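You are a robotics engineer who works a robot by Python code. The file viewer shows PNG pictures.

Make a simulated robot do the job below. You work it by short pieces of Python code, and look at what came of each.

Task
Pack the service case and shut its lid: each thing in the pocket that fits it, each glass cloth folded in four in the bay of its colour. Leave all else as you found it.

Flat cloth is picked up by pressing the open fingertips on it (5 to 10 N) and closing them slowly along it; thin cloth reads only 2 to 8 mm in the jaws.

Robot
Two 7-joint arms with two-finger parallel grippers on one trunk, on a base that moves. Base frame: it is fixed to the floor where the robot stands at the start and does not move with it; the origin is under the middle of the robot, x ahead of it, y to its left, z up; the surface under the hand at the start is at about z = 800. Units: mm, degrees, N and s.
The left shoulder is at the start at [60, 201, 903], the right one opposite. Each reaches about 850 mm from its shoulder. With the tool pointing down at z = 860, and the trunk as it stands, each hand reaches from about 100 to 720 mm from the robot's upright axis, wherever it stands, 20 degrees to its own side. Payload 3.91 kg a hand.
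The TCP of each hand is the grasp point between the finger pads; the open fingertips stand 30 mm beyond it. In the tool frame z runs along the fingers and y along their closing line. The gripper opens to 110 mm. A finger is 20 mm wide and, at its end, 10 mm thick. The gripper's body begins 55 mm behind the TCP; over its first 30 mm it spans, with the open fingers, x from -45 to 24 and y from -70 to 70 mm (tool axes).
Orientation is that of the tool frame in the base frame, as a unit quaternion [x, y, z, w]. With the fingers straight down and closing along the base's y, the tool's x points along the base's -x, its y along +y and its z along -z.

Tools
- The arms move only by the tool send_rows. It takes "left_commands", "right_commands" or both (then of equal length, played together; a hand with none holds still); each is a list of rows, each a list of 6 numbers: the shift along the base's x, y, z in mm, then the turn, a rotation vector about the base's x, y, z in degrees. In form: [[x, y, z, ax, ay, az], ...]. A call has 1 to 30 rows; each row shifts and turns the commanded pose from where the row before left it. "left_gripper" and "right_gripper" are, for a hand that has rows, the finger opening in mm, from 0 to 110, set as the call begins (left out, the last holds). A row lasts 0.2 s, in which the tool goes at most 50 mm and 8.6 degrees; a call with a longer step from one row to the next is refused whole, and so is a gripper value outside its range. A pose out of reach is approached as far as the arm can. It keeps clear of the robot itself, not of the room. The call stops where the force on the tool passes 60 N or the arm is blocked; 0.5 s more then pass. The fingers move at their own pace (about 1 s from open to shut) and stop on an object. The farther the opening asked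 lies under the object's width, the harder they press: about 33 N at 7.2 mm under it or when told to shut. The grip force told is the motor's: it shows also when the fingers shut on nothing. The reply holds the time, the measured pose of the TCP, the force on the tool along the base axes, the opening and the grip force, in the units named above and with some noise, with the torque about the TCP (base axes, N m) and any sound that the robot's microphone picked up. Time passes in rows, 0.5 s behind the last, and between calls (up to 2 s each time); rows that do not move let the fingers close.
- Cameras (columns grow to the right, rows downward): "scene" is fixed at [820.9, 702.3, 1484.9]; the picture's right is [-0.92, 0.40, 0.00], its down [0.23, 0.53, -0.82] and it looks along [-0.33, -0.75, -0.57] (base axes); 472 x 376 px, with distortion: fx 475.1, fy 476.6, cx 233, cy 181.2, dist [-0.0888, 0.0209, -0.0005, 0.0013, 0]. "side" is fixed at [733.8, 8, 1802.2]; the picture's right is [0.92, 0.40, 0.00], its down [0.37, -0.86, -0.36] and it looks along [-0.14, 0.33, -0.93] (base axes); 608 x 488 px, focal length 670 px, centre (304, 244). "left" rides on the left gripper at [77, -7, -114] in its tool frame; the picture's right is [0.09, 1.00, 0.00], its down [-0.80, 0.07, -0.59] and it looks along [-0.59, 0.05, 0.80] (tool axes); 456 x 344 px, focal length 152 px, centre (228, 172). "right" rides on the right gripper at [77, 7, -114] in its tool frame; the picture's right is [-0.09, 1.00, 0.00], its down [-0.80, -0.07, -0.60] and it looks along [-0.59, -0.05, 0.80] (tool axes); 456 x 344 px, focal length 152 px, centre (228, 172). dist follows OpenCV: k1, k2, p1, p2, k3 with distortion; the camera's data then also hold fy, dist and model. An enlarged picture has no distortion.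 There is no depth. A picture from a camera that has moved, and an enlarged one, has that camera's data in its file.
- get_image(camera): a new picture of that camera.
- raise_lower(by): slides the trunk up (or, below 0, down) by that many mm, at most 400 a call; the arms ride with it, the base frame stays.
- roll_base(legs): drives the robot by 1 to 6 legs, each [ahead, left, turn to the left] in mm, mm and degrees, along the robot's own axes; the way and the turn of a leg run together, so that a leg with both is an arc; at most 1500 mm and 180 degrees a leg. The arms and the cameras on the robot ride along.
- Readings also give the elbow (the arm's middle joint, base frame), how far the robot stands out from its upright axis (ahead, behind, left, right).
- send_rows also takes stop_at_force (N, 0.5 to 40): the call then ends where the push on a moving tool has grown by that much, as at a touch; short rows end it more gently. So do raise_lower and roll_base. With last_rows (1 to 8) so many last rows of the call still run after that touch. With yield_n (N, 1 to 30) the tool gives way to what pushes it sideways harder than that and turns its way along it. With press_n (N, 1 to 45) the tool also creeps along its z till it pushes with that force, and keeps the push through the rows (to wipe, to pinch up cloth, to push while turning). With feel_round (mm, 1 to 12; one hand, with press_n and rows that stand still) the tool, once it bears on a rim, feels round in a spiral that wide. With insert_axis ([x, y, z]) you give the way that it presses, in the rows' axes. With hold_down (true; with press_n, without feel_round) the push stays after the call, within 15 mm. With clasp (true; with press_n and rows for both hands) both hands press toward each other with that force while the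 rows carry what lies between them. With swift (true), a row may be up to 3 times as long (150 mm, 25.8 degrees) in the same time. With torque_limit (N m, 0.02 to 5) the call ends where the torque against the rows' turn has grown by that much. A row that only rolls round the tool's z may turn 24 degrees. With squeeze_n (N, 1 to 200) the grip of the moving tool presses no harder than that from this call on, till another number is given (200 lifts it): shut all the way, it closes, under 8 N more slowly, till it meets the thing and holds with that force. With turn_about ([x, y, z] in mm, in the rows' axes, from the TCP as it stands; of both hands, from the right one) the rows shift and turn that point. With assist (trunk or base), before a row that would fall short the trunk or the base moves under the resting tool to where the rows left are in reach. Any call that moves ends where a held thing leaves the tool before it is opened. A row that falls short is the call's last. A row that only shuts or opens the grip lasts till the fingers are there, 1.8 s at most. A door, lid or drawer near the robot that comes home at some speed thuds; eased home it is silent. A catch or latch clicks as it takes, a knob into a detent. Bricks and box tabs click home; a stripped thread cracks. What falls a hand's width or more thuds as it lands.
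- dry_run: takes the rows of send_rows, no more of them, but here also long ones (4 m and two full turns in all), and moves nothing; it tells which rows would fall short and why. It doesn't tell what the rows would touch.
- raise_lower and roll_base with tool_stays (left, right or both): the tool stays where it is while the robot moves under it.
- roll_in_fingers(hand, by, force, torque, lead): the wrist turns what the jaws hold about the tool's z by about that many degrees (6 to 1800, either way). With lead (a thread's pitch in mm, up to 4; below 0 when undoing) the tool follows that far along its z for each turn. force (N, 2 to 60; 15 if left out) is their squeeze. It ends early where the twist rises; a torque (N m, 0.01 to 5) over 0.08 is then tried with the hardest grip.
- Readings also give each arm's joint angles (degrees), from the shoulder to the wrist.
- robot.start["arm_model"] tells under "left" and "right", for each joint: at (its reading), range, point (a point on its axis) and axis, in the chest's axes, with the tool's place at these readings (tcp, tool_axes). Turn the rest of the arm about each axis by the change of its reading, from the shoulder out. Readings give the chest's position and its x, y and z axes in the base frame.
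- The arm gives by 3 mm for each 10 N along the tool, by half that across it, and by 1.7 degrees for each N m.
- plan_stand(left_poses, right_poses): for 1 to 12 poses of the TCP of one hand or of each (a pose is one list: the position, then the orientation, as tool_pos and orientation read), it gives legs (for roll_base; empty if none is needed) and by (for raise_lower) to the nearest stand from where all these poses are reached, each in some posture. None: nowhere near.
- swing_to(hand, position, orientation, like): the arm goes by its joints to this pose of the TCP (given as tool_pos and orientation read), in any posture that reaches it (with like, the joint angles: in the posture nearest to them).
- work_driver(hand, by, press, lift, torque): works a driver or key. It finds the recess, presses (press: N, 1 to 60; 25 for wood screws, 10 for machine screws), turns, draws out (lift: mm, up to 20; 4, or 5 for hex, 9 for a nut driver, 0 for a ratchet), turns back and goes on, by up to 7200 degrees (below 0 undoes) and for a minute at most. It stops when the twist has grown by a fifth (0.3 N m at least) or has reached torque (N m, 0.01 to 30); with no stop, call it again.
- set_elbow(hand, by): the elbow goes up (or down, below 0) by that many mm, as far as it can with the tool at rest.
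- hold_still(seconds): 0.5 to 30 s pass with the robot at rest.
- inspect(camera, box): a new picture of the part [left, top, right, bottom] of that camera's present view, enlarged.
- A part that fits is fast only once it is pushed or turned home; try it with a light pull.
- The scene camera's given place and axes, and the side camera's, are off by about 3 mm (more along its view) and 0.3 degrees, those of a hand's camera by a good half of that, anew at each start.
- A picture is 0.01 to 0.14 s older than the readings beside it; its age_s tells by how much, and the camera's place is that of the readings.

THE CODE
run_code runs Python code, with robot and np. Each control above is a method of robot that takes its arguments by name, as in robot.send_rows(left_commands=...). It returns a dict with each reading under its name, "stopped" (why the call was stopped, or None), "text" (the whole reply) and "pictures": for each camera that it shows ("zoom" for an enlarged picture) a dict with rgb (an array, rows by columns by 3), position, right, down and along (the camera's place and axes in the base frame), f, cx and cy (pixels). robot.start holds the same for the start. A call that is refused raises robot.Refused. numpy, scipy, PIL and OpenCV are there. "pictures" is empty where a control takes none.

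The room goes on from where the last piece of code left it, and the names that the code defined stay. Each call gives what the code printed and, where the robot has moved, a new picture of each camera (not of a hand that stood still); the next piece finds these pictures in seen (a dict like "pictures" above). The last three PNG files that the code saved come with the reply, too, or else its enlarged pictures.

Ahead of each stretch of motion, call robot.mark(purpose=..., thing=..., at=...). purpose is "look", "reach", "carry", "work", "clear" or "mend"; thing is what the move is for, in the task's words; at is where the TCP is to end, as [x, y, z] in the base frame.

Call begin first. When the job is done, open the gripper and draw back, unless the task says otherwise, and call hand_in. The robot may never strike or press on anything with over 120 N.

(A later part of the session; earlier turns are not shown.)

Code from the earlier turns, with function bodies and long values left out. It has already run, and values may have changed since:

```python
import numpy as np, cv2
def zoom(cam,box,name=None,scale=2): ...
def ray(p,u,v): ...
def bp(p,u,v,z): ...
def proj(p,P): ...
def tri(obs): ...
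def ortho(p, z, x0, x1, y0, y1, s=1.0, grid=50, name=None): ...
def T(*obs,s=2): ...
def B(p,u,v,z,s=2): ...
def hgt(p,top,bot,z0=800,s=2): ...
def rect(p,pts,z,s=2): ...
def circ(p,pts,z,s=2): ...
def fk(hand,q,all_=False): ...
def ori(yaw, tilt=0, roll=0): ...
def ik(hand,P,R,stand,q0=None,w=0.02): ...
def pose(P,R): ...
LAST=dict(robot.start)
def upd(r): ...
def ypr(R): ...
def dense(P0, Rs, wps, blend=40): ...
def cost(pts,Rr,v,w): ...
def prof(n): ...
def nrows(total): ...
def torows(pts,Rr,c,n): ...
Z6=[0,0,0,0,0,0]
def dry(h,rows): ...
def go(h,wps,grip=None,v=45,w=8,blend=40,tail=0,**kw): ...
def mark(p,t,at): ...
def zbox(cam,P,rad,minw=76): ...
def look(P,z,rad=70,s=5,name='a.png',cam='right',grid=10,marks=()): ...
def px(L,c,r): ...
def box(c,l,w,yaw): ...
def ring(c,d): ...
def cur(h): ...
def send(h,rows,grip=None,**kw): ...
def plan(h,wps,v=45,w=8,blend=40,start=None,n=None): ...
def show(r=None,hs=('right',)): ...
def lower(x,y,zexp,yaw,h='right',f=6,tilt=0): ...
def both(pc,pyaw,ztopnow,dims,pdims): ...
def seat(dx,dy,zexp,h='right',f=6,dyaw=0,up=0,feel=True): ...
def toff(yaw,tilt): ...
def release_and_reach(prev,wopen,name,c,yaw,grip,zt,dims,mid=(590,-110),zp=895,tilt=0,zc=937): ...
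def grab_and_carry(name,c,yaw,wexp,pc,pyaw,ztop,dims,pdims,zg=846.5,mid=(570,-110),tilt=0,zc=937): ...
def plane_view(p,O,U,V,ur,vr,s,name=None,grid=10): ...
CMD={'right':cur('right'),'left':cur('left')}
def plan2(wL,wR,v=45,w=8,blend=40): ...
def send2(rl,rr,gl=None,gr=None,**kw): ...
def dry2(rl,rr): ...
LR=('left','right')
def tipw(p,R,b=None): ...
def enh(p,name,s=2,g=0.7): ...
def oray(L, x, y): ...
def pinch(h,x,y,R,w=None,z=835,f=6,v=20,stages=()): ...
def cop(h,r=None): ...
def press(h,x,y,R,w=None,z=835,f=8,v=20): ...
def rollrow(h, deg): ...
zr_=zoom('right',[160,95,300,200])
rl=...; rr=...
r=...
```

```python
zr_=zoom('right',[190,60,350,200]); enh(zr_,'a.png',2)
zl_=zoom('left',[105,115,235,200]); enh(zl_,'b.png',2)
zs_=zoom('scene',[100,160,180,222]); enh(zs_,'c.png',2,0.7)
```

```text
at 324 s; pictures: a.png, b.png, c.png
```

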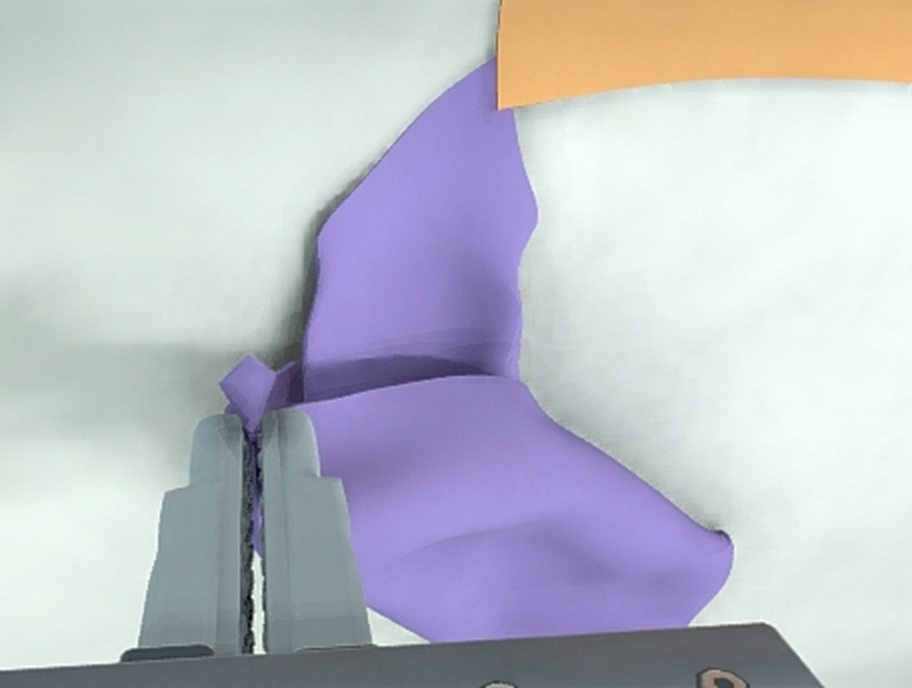

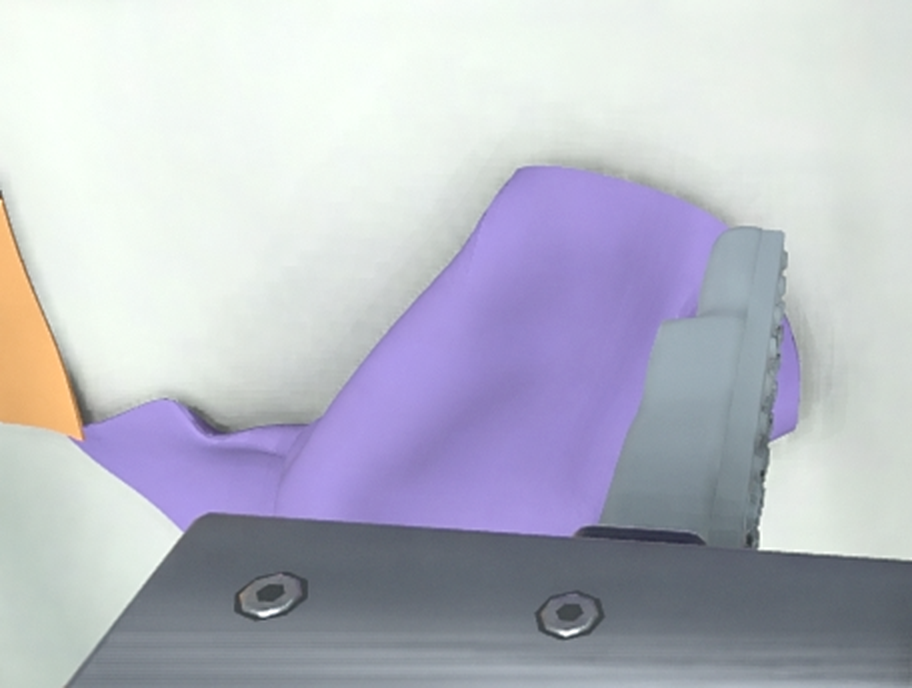

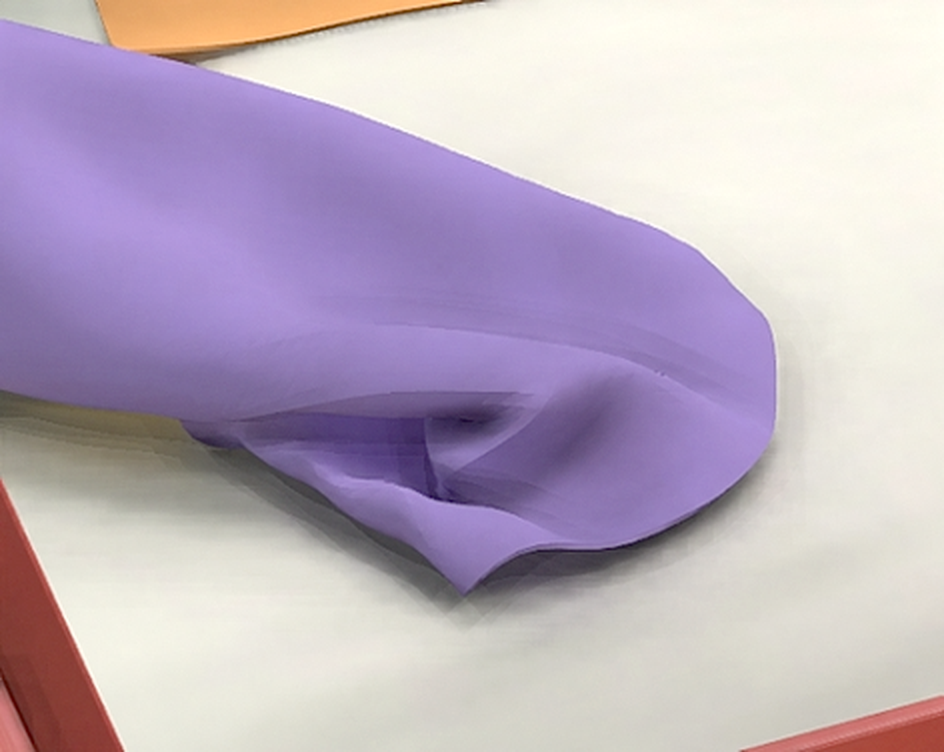

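```python
mark('mend','purple glass cloth',[660,-335,1185])
rows=plan('right',[([735,-305,1020],ori(90),60),([660,-335,1185],ori(90))],v=25)
d=robot.dry_run(right_commands=rows[:30]); print(d['text'][:300])
if 'every row' in d['text']:
    r=send('right',rows+[Z6]*2); show(r)
    zs_=zoom('scene',[50,20,220,190]); enh(zs_,'b.png',2,0.8)
    zr_=zoom('right',[160,85,300,190]); enh(zr_,'a.png',2)
    zl_=zoom('left',[0,100,230,300]); enh(zl_,'c.png',2)
```

```text
every row is in reach
right [ 659.3 -335.2 1181. ] err [-0.7 -0.2 -4. ] ypr [90.   0.   0.2] F [0.6, 0.4, -0.7] w 2.2 gf 33.0 q [-18  25  12  70 -22  96 -61]
at 329 s; pictures: scene, right, side, b.png, a.png, c.png
```

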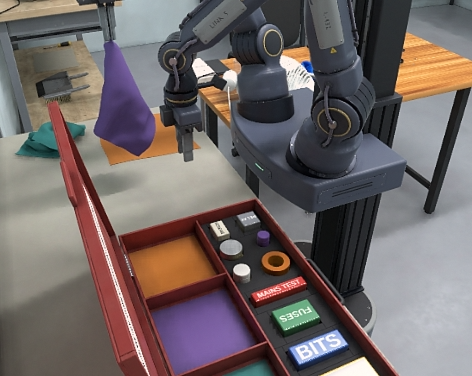

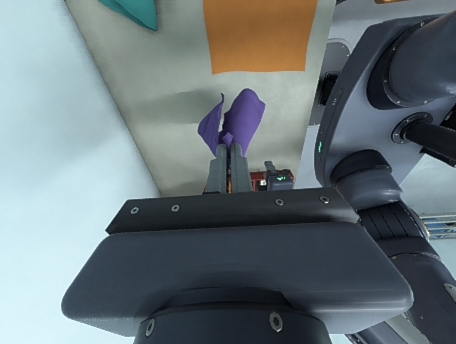

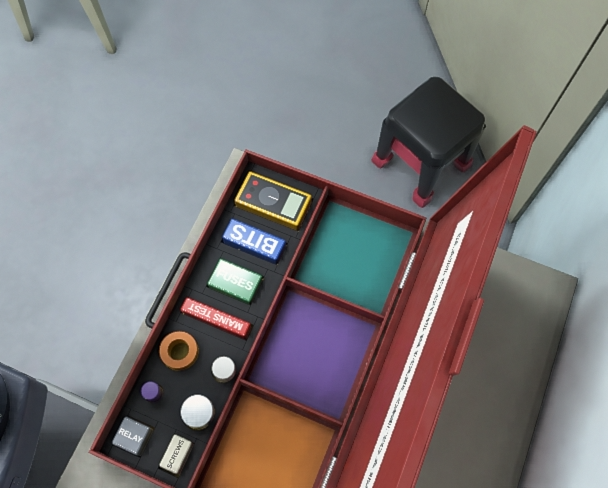

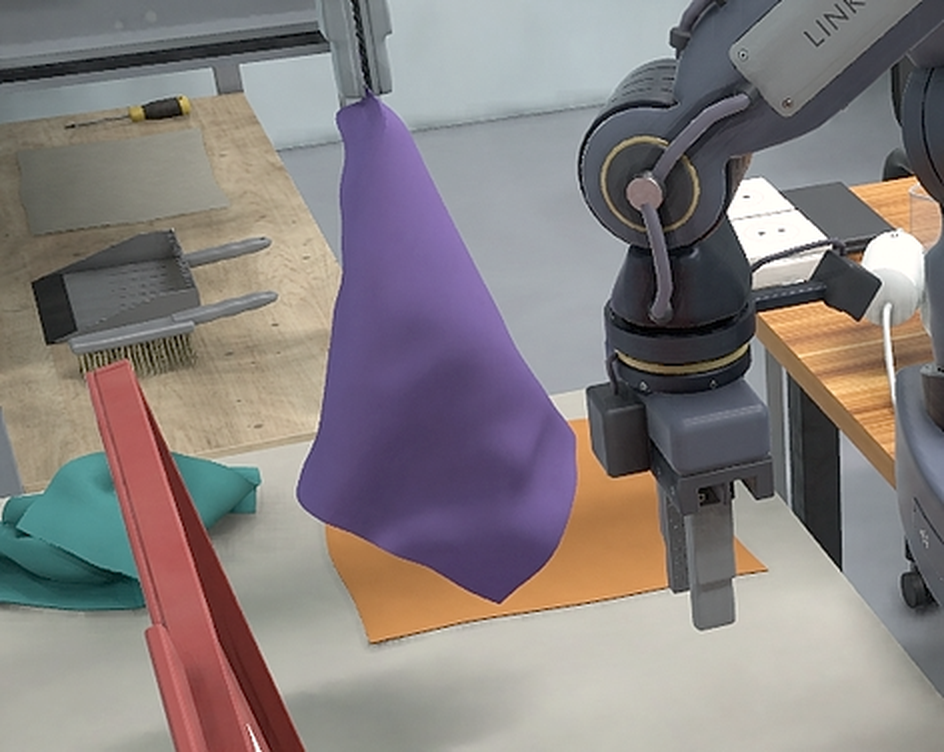

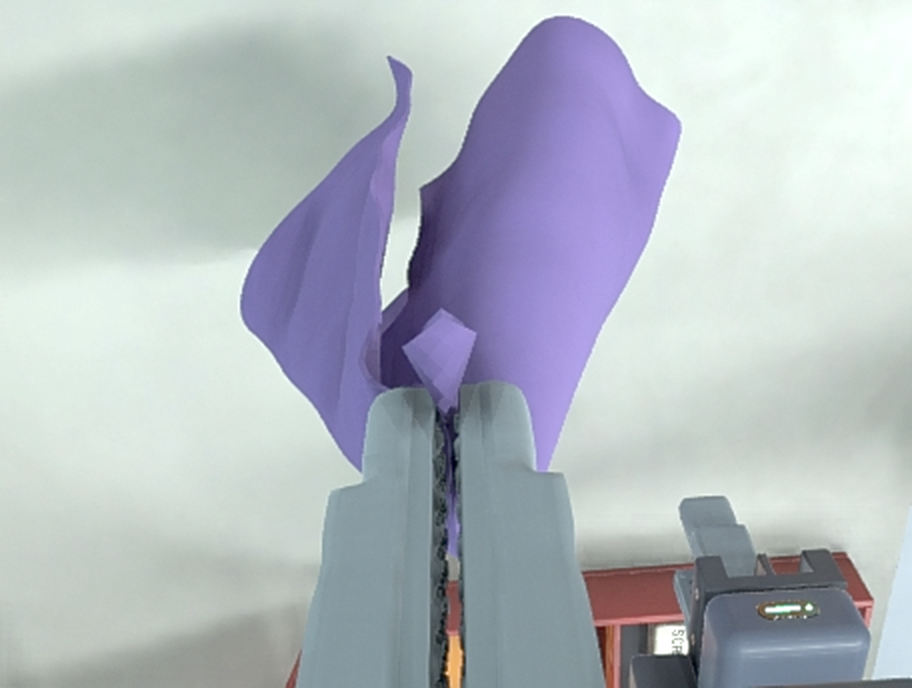

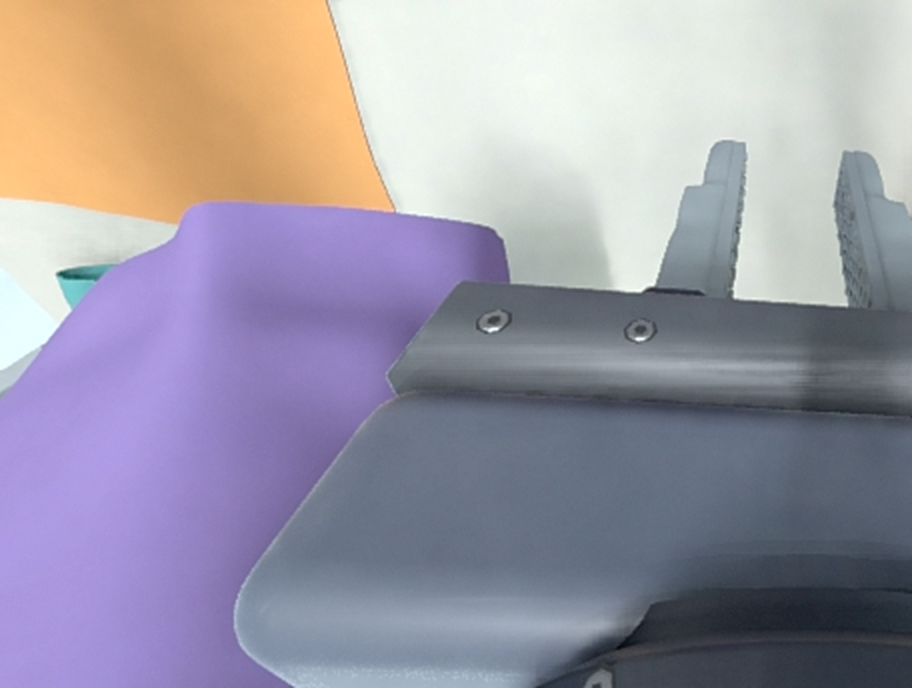

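```python
P,R=cur('right'); tip=P+R.apply([0,0,30])
o,d=ray(zr_,388/2,55/2); ts=np.linspace(100,500,400); Q=o+ts[:,None]*d; i=np.argmin(abs(np.linalg.norm(Q-tip,axis=1)-225)+1000*(ts<200)); A=Q[i]; print('A',A,A-tip)
Rr2=ori(-80); tip2=np.array([640,-350,1160.]); A2=tip2+(Rr2*R.inv()).apply(A-tip); print('A2',A2)
Rl2=ori(-90,70)
pre=A2-75*Rl2.apply([0,0,1])
mark('mend','purple glass cloth',pre-30*Rl2.apply([0,0,1]))
rl,rr=plan2([tipw(pre,Rl2)],[tipw([650,-342,1160],ori(5)),tipw(tip2,Rr2)],v=30,w=8)
print(len(rl),pre)
if dry2(rl,rr):
    r=send2(rl+[Z6]*3,rr+[Z6]*3,50,None); show(r,LR)
    zs_=zoom('scene',[60,30,230,190]); enh(zs_,'b.png',2,0.8)
    zr_=zoom('right',[160,75,300,190]); enh(zr_,'a.png',2)
    zl_=zoom('left',[120,40,340,210]); enh(zl_,'c.png',2)
```

```text
A [ 674.86384034 -356.25889733  927.26297468] [  15.53849812  -21.06019844 -223.60728434]
A2 [ 620.11729603 -332.11712031  936.46012618]
24 [ 620.11729603 -261.64017375  962.11163693]
left [ 619.4 -235.9  972.7] err [-0.7 -2.5  0.3] ypr [-90.1  69.9   0.1] F [-0.5, 0.3, -0.5] w 50.4 gf 0.1 q [ 40  59  58 112   6  27 -95]
right [ 639.9 -349.3 1186.9] err [-0.1  0.7 -3.1] ypr [-79.8   0.   -0.3] F [0.0, 0.8, -0.1] w 2.2 gf 33.2 q [-36  21 -16  74 -13  94 101]
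at 338 s; pictures: scene, right, left, side, b.png, a.png, c.png
```

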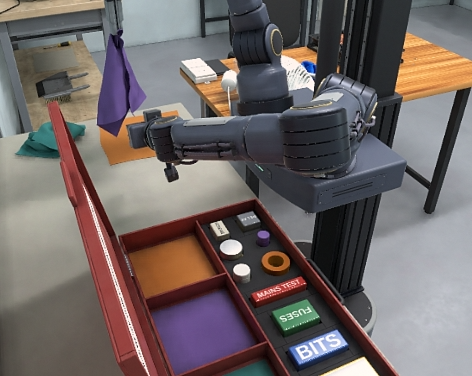

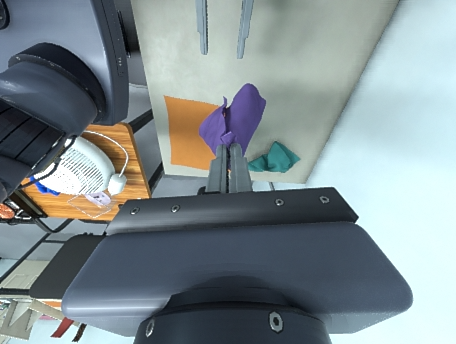

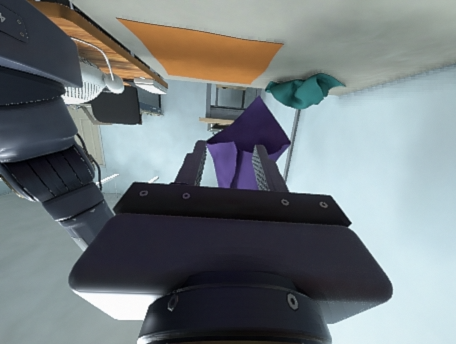

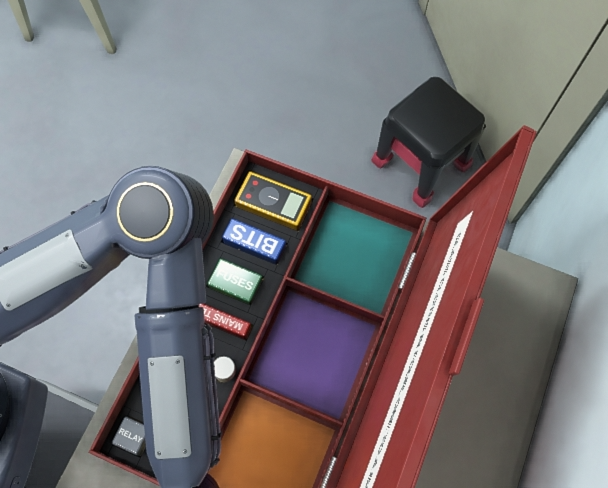

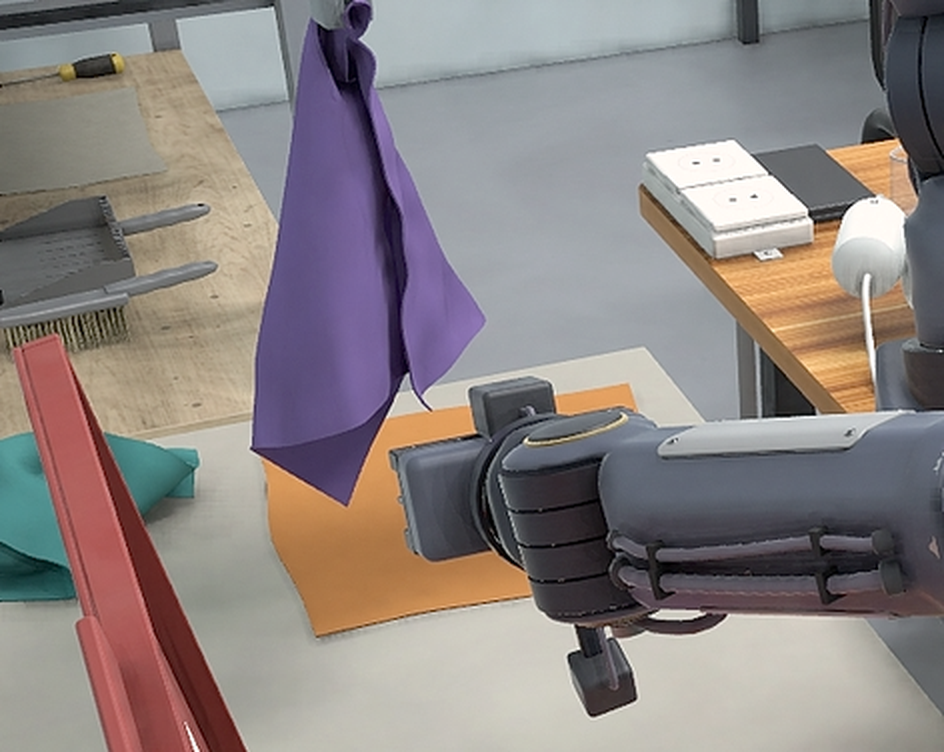

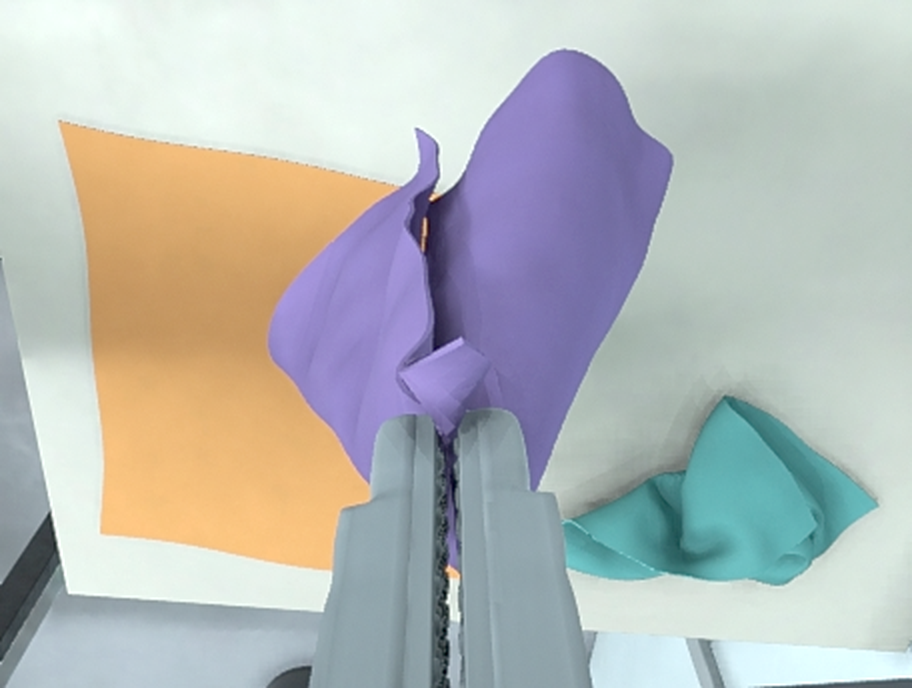

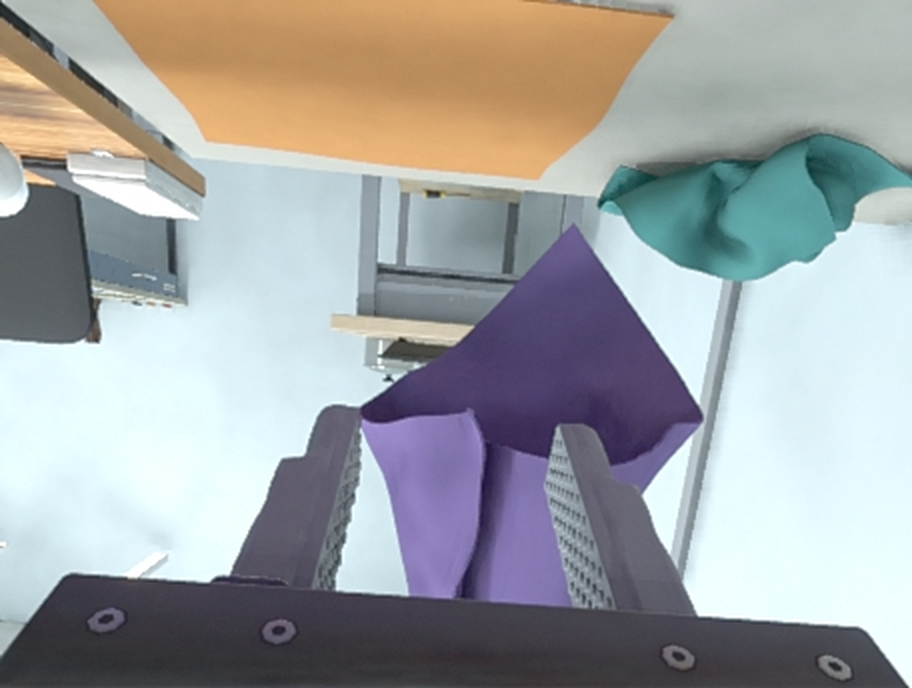

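```python
print('elbow',LAST['left_elbow'])
A,e=T((zr_,415,128),(zs_,431,410),(zl_,470,409)); print(A,e)
print('lobe',T((zs_,486,320),(zl_,362,412),(zr_,268,345)))
print('edge up',T((zs_,413,385),(zr_,438,152)), T((zs_,402,310),(zr_,408,210)))
print('other lobe',T((zs_,252,450),(zl_,702,418),(zr_,672,155)))
print('bottom',T((zs_,347,505),(zl_,573,224)))
```

```text
elbow [479.0, 213.1, 1151.2]
[ 627.2 -332.6  957.6] [array([-0.2, -1.1]), array([-2. , -0.1]), array([-2.3, -0.4])]
lobe (array([ 577.7, -410.2,  968.2]), [array([-3.6, -1.8]), array([-3.9, -1.7]), array([ 0.7, -2.1])])
edge up (array([ 633.9, -337.1,  971. ]), [array([-2. ,  0.1]), array([-2.8, -1. ])]) (array([ 629.1, -347.7, 1007.8]), [array([ 1.2, -0.1]), array([2. , 0.6])])
other lobe (array([ 717.6, -334.1,  953.9]), [array([ 0. , -0.9]), array([ 1.4, -0.8]), array([-0.7, -0.3])])
bottom (array([ 668.5, -384.1,  883.1]), [array([-0.2,  0.3]), array([-0.4,  0.4])])
at 338 s; pictures: none, as the robot has not moved
```

```python
Rl3=ori(-102,72); tgt=np.array([626,-351,968.])
mark('mend','purple glass cloth',tipw(tgt,Rl3)[0])
r=go('left',[tipw(tgt-40*Rl3.apply([0,0,1]),Rl3,15),tipw(tgt,Rl3)],grip=30,v=16)
zr_=zoom('right',[170,60,290,150]); enh(zr_,'a.png',2)
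zl_=zoom('left',[160,100,300,200]); enh(zl_,'c.png',1)
```

```text
left [ 630.5 -324.5  977. ] err [-1.5 -1.4 -0.3] ypr [-102.    71.8    0.2] F [-0.4, 0.8, 0.2] w 30.2 gf 0.1 q [ 22  68  56  97   4  35 -93]
at 341 s; pictures: scene, left, side, a.png, c.png
```

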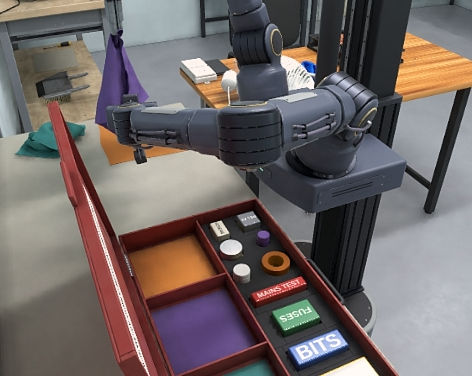

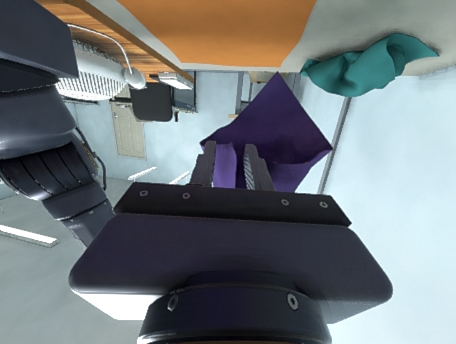

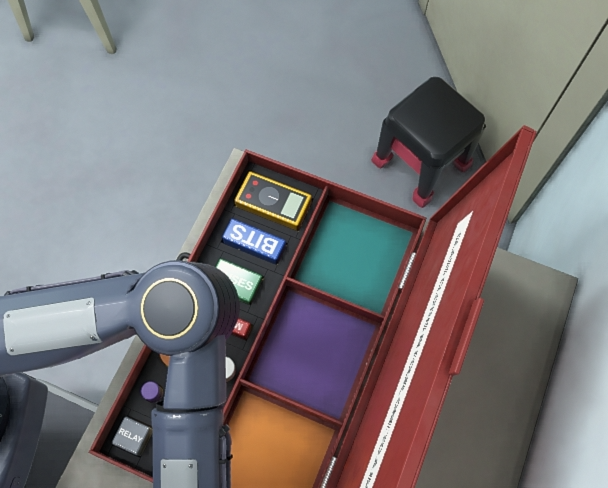

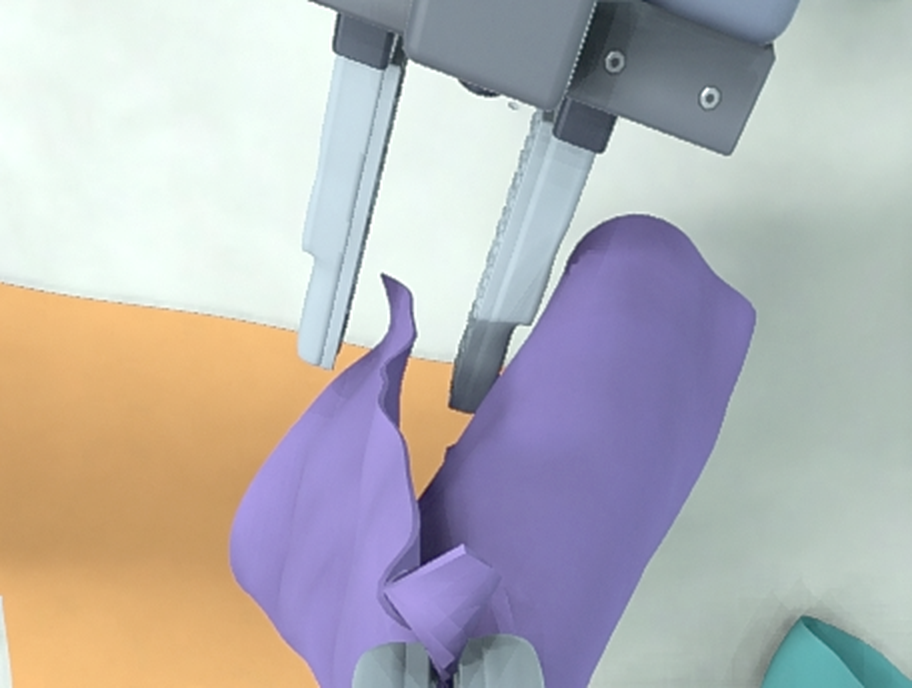

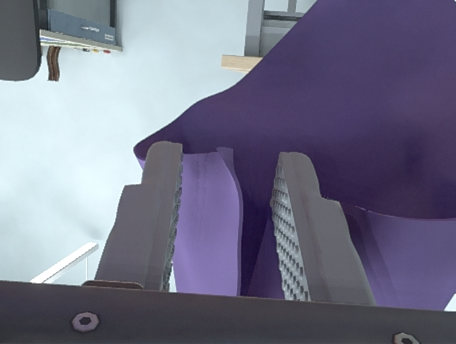

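```python
r=go('left',[tipw(tgt+4*Rl3.apply([0,0,1]),Rl3)],v=8)
r=send('left',[Z6],0); show(r,('left',))
if r['left_gripper_width']>0.5:
    mark('mend','purple glass cloth',[520,-130,1115])
    rl,rr=plan2([tipw([600,-235,1010],ori(-95,45),50),tipw([520,-135,1085],ori(-90,5))],[tipw([600,-352,1135],ori(-115),40),tipw([520,-335,1085],ori(-145))],v=18,w=6)
    print(len(rl))
    if dry2(rl,rr):
        r=send2(rl+[Z6]*2,rr+[Z6]*2); show(r,LR); print(r['left_elbow'])
        zs_=zoom('scene',[100,30,290,200]); enh(zs_,'b.png',2,0.8)
        zr_=zoom('right',[130,50,330,200]); enh(zr_,'a.png',1)
        zl_=zoom('left',[130,50,330,200]); enh(zl_,'c.png',1)
```

```text
left [ 629.6 -327.7  974.7] err [-1.6 -0.9 -1.3] ypr [-102.1   71.8    0.2] F [0.8, 0.0, -0.7] w 30.2 gf 0.1 q [ 22  68  55  97   4  35 -93]
left [ 628.9 -328.9  976.2] err [-2.2 -2.1  0.2] ypr [-102.    71.7    0.2] F [0.2, -0.5, 0.4] w 1.8 gf 32.6 q [ 22  68  55  97   4  35 -93]
17
left [ 519.5 -137.  1115.4] err [-0.5 -4.6  0.6] ypr [-90.2   4.9   0. ] F [-0.7, -6.6, -0.8] w 1.8 gf 33.6 q [  6   8  45 107 -18  78 -46]
right [ 518.4 -332.7 1112.9] err [-1.6  2.3 -2.1] ypr [-144.9   -0.3   -0.1] F [0.3, 7.0, 0.0] w 2.2 gf 32.8 q [-94  11 -69 108  -8  77 172]
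[298.4, 101.1, 1366.3]
at 352 s; pictures: scene, right, left, side, b.png, a.png, c.png
```

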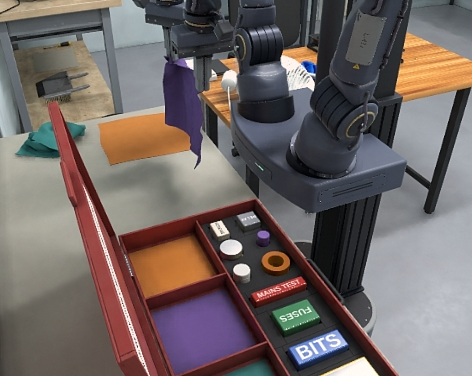

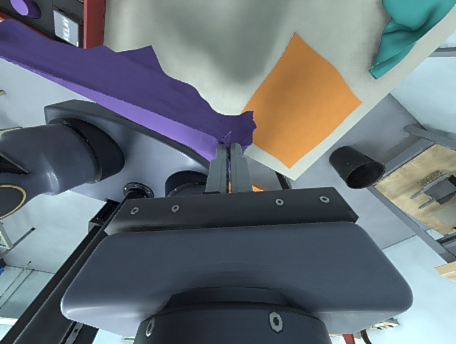

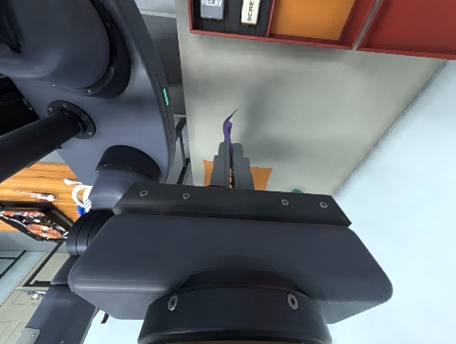

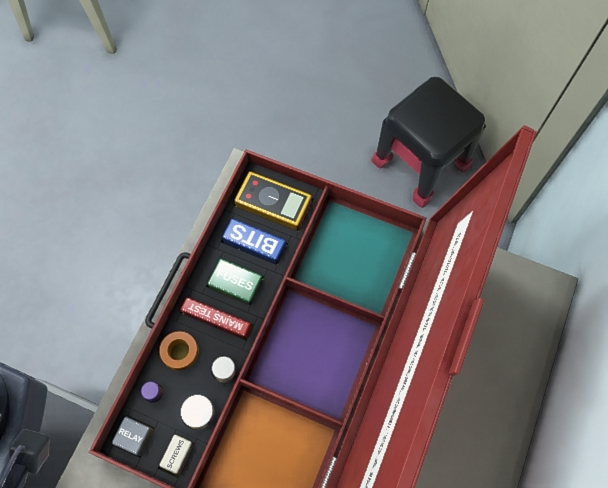

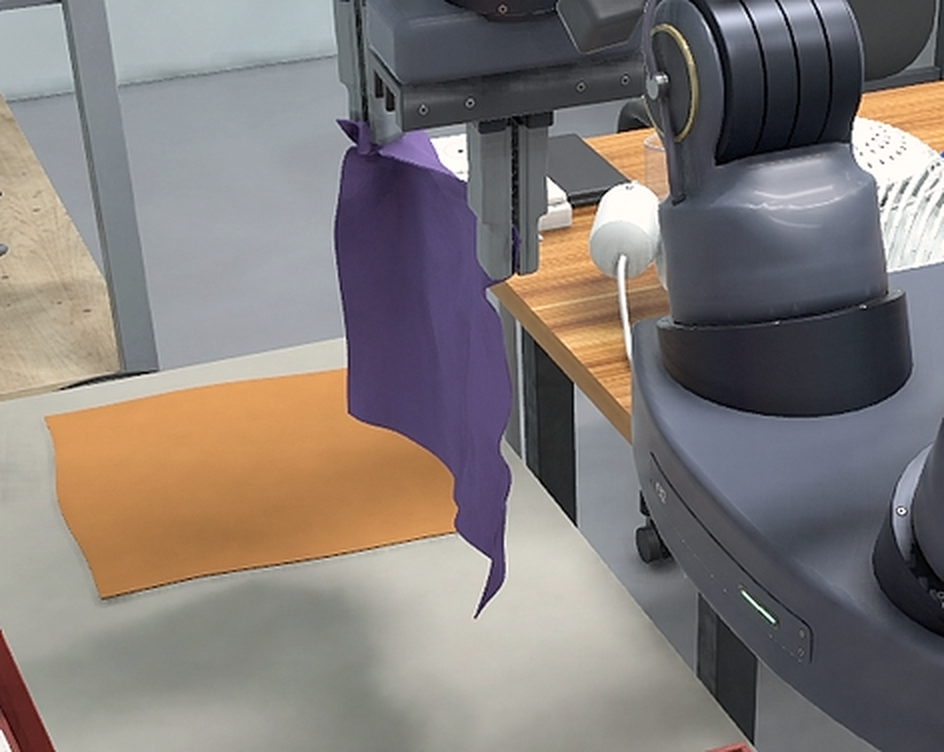

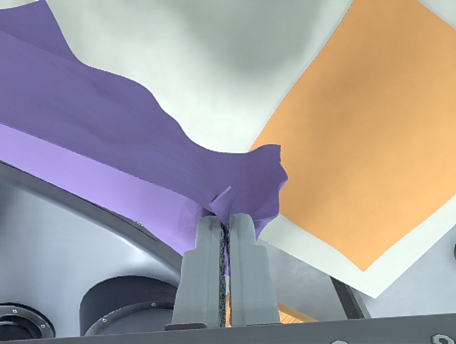

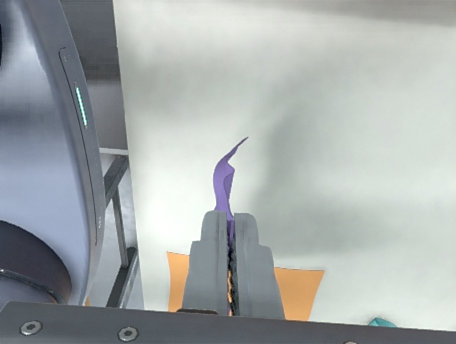

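```python
import inspect
print(CMD)
a=robot.get_image(camera='scene'); b=robot.get_image(camera='side')
from PIL import Image
Image.fromarray(a['pictures']['scene']['rgb']).resize((944,752),Image.LANCZOS).save('sc.png')
Image.fromarray(b['pictures']['side']['rgb']).resize((1216,976),Image.LANCZOS).save('sd.png')
print(b['text'])
```

```text
{'right': (array([ 519.999, -335.001, 1115.001]), Rotation.from_matrix(array([[ 0.81911145,  0.57363441, -0.00000172],
                            [ 0.57363441, -0.81911145,  0.00000866],
                            [ 0.00000356, -0.00000808, -1.        ]]))), 'left': (array([ 520.001, -132.386, 1114.885]), Rotation.from_matrix(array([[-0.00003065,  1.        ,  0.00000334],
                            [ 0.99619506,  0.00003083, -0.08715166],
                            [-0.08715166,  0.00000066, -0.99619506]])))}
taken
at 352 s; pictures: sc.png, sd.png
```

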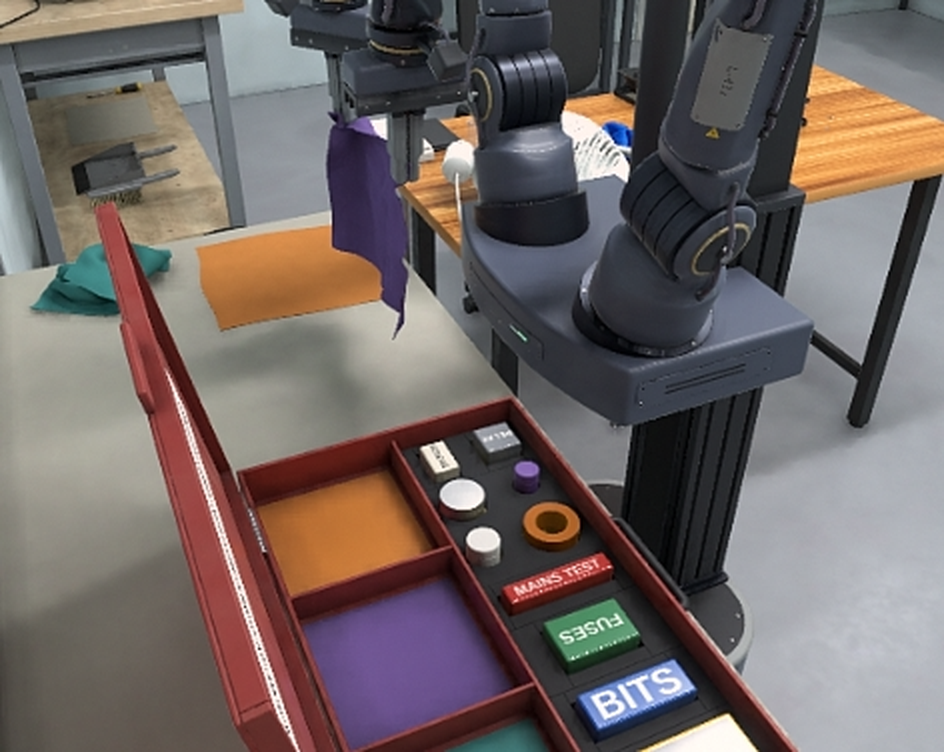

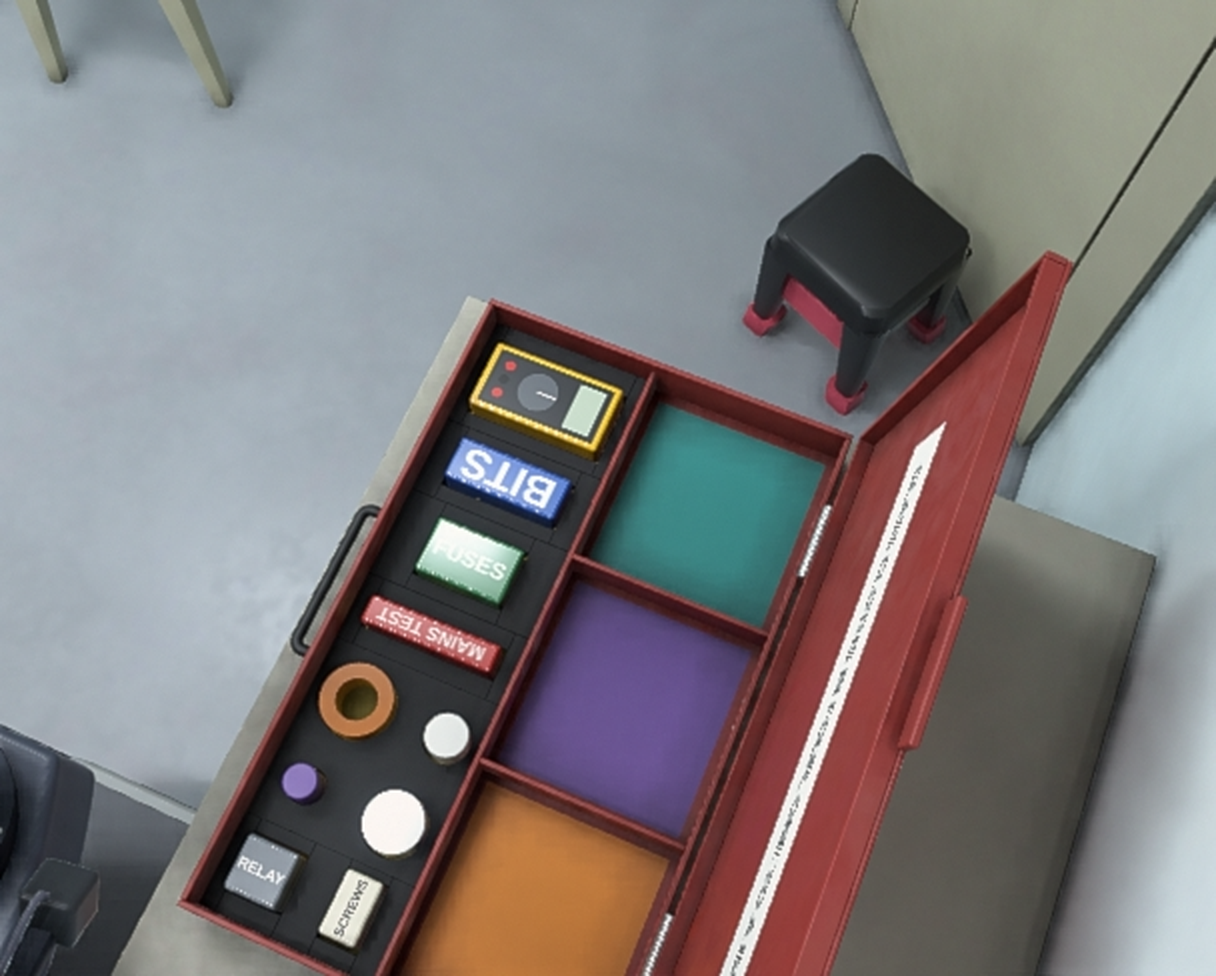

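```python
p=zoom('scene',[125,40,265,180],'z.png',2)
for h in ('left','right'):
    q=robot.get_image(camera=h)['pictures'][h]
    Image.fromarray(q['rgb']).resize((912,688),Image.LANCZOS).save(h+'.png')
show(LAST,('left','right'))
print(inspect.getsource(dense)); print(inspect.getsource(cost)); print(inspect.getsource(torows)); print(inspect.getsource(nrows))
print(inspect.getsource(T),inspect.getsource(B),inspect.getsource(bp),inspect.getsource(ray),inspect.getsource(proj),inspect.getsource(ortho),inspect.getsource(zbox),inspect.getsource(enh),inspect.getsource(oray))
```

```text
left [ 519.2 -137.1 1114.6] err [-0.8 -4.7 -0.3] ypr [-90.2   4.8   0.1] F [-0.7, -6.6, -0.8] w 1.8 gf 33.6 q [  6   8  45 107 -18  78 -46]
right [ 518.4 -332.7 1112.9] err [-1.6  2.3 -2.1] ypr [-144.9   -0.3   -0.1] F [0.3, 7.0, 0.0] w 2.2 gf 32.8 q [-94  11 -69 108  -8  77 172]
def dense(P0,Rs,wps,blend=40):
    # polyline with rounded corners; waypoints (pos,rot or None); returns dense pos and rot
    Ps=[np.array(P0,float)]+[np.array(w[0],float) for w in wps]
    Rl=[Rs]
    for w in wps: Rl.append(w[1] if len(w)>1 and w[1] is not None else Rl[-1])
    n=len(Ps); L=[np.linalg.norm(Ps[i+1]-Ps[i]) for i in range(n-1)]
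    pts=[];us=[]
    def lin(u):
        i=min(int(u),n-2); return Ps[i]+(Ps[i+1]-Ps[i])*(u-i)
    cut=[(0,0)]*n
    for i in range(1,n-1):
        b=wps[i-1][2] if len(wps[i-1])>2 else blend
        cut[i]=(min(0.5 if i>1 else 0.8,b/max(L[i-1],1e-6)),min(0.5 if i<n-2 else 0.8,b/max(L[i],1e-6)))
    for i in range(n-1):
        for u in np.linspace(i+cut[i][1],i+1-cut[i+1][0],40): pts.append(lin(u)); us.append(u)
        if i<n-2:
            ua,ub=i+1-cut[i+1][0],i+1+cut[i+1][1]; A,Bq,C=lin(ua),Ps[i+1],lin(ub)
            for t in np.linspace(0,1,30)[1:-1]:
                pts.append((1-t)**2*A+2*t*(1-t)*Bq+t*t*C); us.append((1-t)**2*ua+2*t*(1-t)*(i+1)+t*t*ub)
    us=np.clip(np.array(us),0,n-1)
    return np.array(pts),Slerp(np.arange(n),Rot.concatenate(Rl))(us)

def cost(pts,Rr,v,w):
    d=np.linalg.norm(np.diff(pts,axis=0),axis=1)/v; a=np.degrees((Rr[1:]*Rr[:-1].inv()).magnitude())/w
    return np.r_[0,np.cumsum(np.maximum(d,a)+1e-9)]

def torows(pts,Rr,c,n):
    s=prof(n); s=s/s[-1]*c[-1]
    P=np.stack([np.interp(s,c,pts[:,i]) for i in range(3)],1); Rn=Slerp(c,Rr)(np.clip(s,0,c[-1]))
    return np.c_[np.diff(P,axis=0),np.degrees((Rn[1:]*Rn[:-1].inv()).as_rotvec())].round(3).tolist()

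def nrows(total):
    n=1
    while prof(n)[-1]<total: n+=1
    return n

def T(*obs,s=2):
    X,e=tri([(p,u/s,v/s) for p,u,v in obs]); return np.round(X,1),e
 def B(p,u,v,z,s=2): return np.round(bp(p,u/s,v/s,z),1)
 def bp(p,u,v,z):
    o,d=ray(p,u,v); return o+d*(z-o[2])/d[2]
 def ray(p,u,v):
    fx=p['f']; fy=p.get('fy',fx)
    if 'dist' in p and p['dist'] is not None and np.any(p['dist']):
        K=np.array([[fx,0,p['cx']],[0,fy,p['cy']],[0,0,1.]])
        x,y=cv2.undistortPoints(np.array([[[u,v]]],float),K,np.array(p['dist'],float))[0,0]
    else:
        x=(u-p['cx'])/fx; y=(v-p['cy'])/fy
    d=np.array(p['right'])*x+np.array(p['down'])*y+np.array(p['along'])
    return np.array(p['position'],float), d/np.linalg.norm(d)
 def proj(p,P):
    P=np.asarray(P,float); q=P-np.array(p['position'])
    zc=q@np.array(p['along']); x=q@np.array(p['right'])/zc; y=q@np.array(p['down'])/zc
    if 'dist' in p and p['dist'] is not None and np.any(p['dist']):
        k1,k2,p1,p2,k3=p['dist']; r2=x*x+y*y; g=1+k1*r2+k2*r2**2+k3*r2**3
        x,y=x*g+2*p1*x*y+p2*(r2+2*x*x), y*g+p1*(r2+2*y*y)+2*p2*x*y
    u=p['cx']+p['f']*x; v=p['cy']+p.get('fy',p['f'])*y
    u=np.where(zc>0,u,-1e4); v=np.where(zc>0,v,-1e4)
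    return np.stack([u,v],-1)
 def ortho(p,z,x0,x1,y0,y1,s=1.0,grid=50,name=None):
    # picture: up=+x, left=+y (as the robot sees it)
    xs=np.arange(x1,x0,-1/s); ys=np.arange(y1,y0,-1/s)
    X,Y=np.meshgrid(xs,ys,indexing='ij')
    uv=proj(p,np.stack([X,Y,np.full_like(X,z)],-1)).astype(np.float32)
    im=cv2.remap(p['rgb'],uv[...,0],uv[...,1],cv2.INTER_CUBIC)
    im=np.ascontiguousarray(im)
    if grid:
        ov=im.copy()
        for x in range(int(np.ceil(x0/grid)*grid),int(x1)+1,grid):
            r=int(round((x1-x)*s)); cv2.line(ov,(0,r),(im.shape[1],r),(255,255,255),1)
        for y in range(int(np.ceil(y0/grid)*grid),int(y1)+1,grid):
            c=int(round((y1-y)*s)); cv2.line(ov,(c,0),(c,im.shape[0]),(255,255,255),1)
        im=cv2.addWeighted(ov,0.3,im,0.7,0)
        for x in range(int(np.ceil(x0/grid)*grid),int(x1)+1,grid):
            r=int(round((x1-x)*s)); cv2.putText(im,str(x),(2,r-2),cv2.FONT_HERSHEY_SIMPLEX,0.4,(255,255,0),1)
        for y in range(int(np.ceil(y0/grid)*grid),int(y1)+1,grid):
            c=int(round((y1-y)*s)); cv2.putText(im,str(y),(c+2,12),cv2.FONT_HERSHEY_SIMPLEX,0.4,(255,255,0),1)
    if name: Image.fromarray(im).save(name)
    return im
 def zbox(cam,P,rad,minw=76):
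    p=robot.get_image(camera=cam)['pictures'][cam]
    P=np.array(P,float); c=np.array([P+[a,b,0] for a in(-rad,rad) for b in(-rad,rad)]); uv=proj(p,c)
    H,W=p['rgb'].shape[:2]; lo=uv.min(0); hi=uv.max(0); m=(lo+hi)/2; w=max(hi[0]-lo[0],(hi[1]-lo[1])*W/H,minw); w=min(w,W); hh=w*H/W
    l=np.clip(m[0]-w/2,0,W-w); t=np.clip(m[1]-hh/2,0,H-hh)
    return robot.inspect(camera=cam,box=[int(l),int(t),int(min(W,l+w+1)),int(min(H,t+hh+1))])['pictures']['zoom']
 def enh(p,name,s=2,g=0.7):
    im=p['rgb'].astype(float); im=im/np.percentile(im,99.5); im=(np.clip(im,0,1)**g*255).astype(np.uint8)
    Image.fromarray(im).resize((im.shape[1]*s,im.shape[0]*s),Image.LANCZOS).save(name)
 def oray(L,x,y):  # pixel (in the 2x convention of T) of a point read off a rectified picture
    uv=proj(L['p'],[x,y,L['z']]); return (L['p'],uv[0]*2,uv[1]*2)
at 352 s; pictures: z.png, left.png, right.png
```

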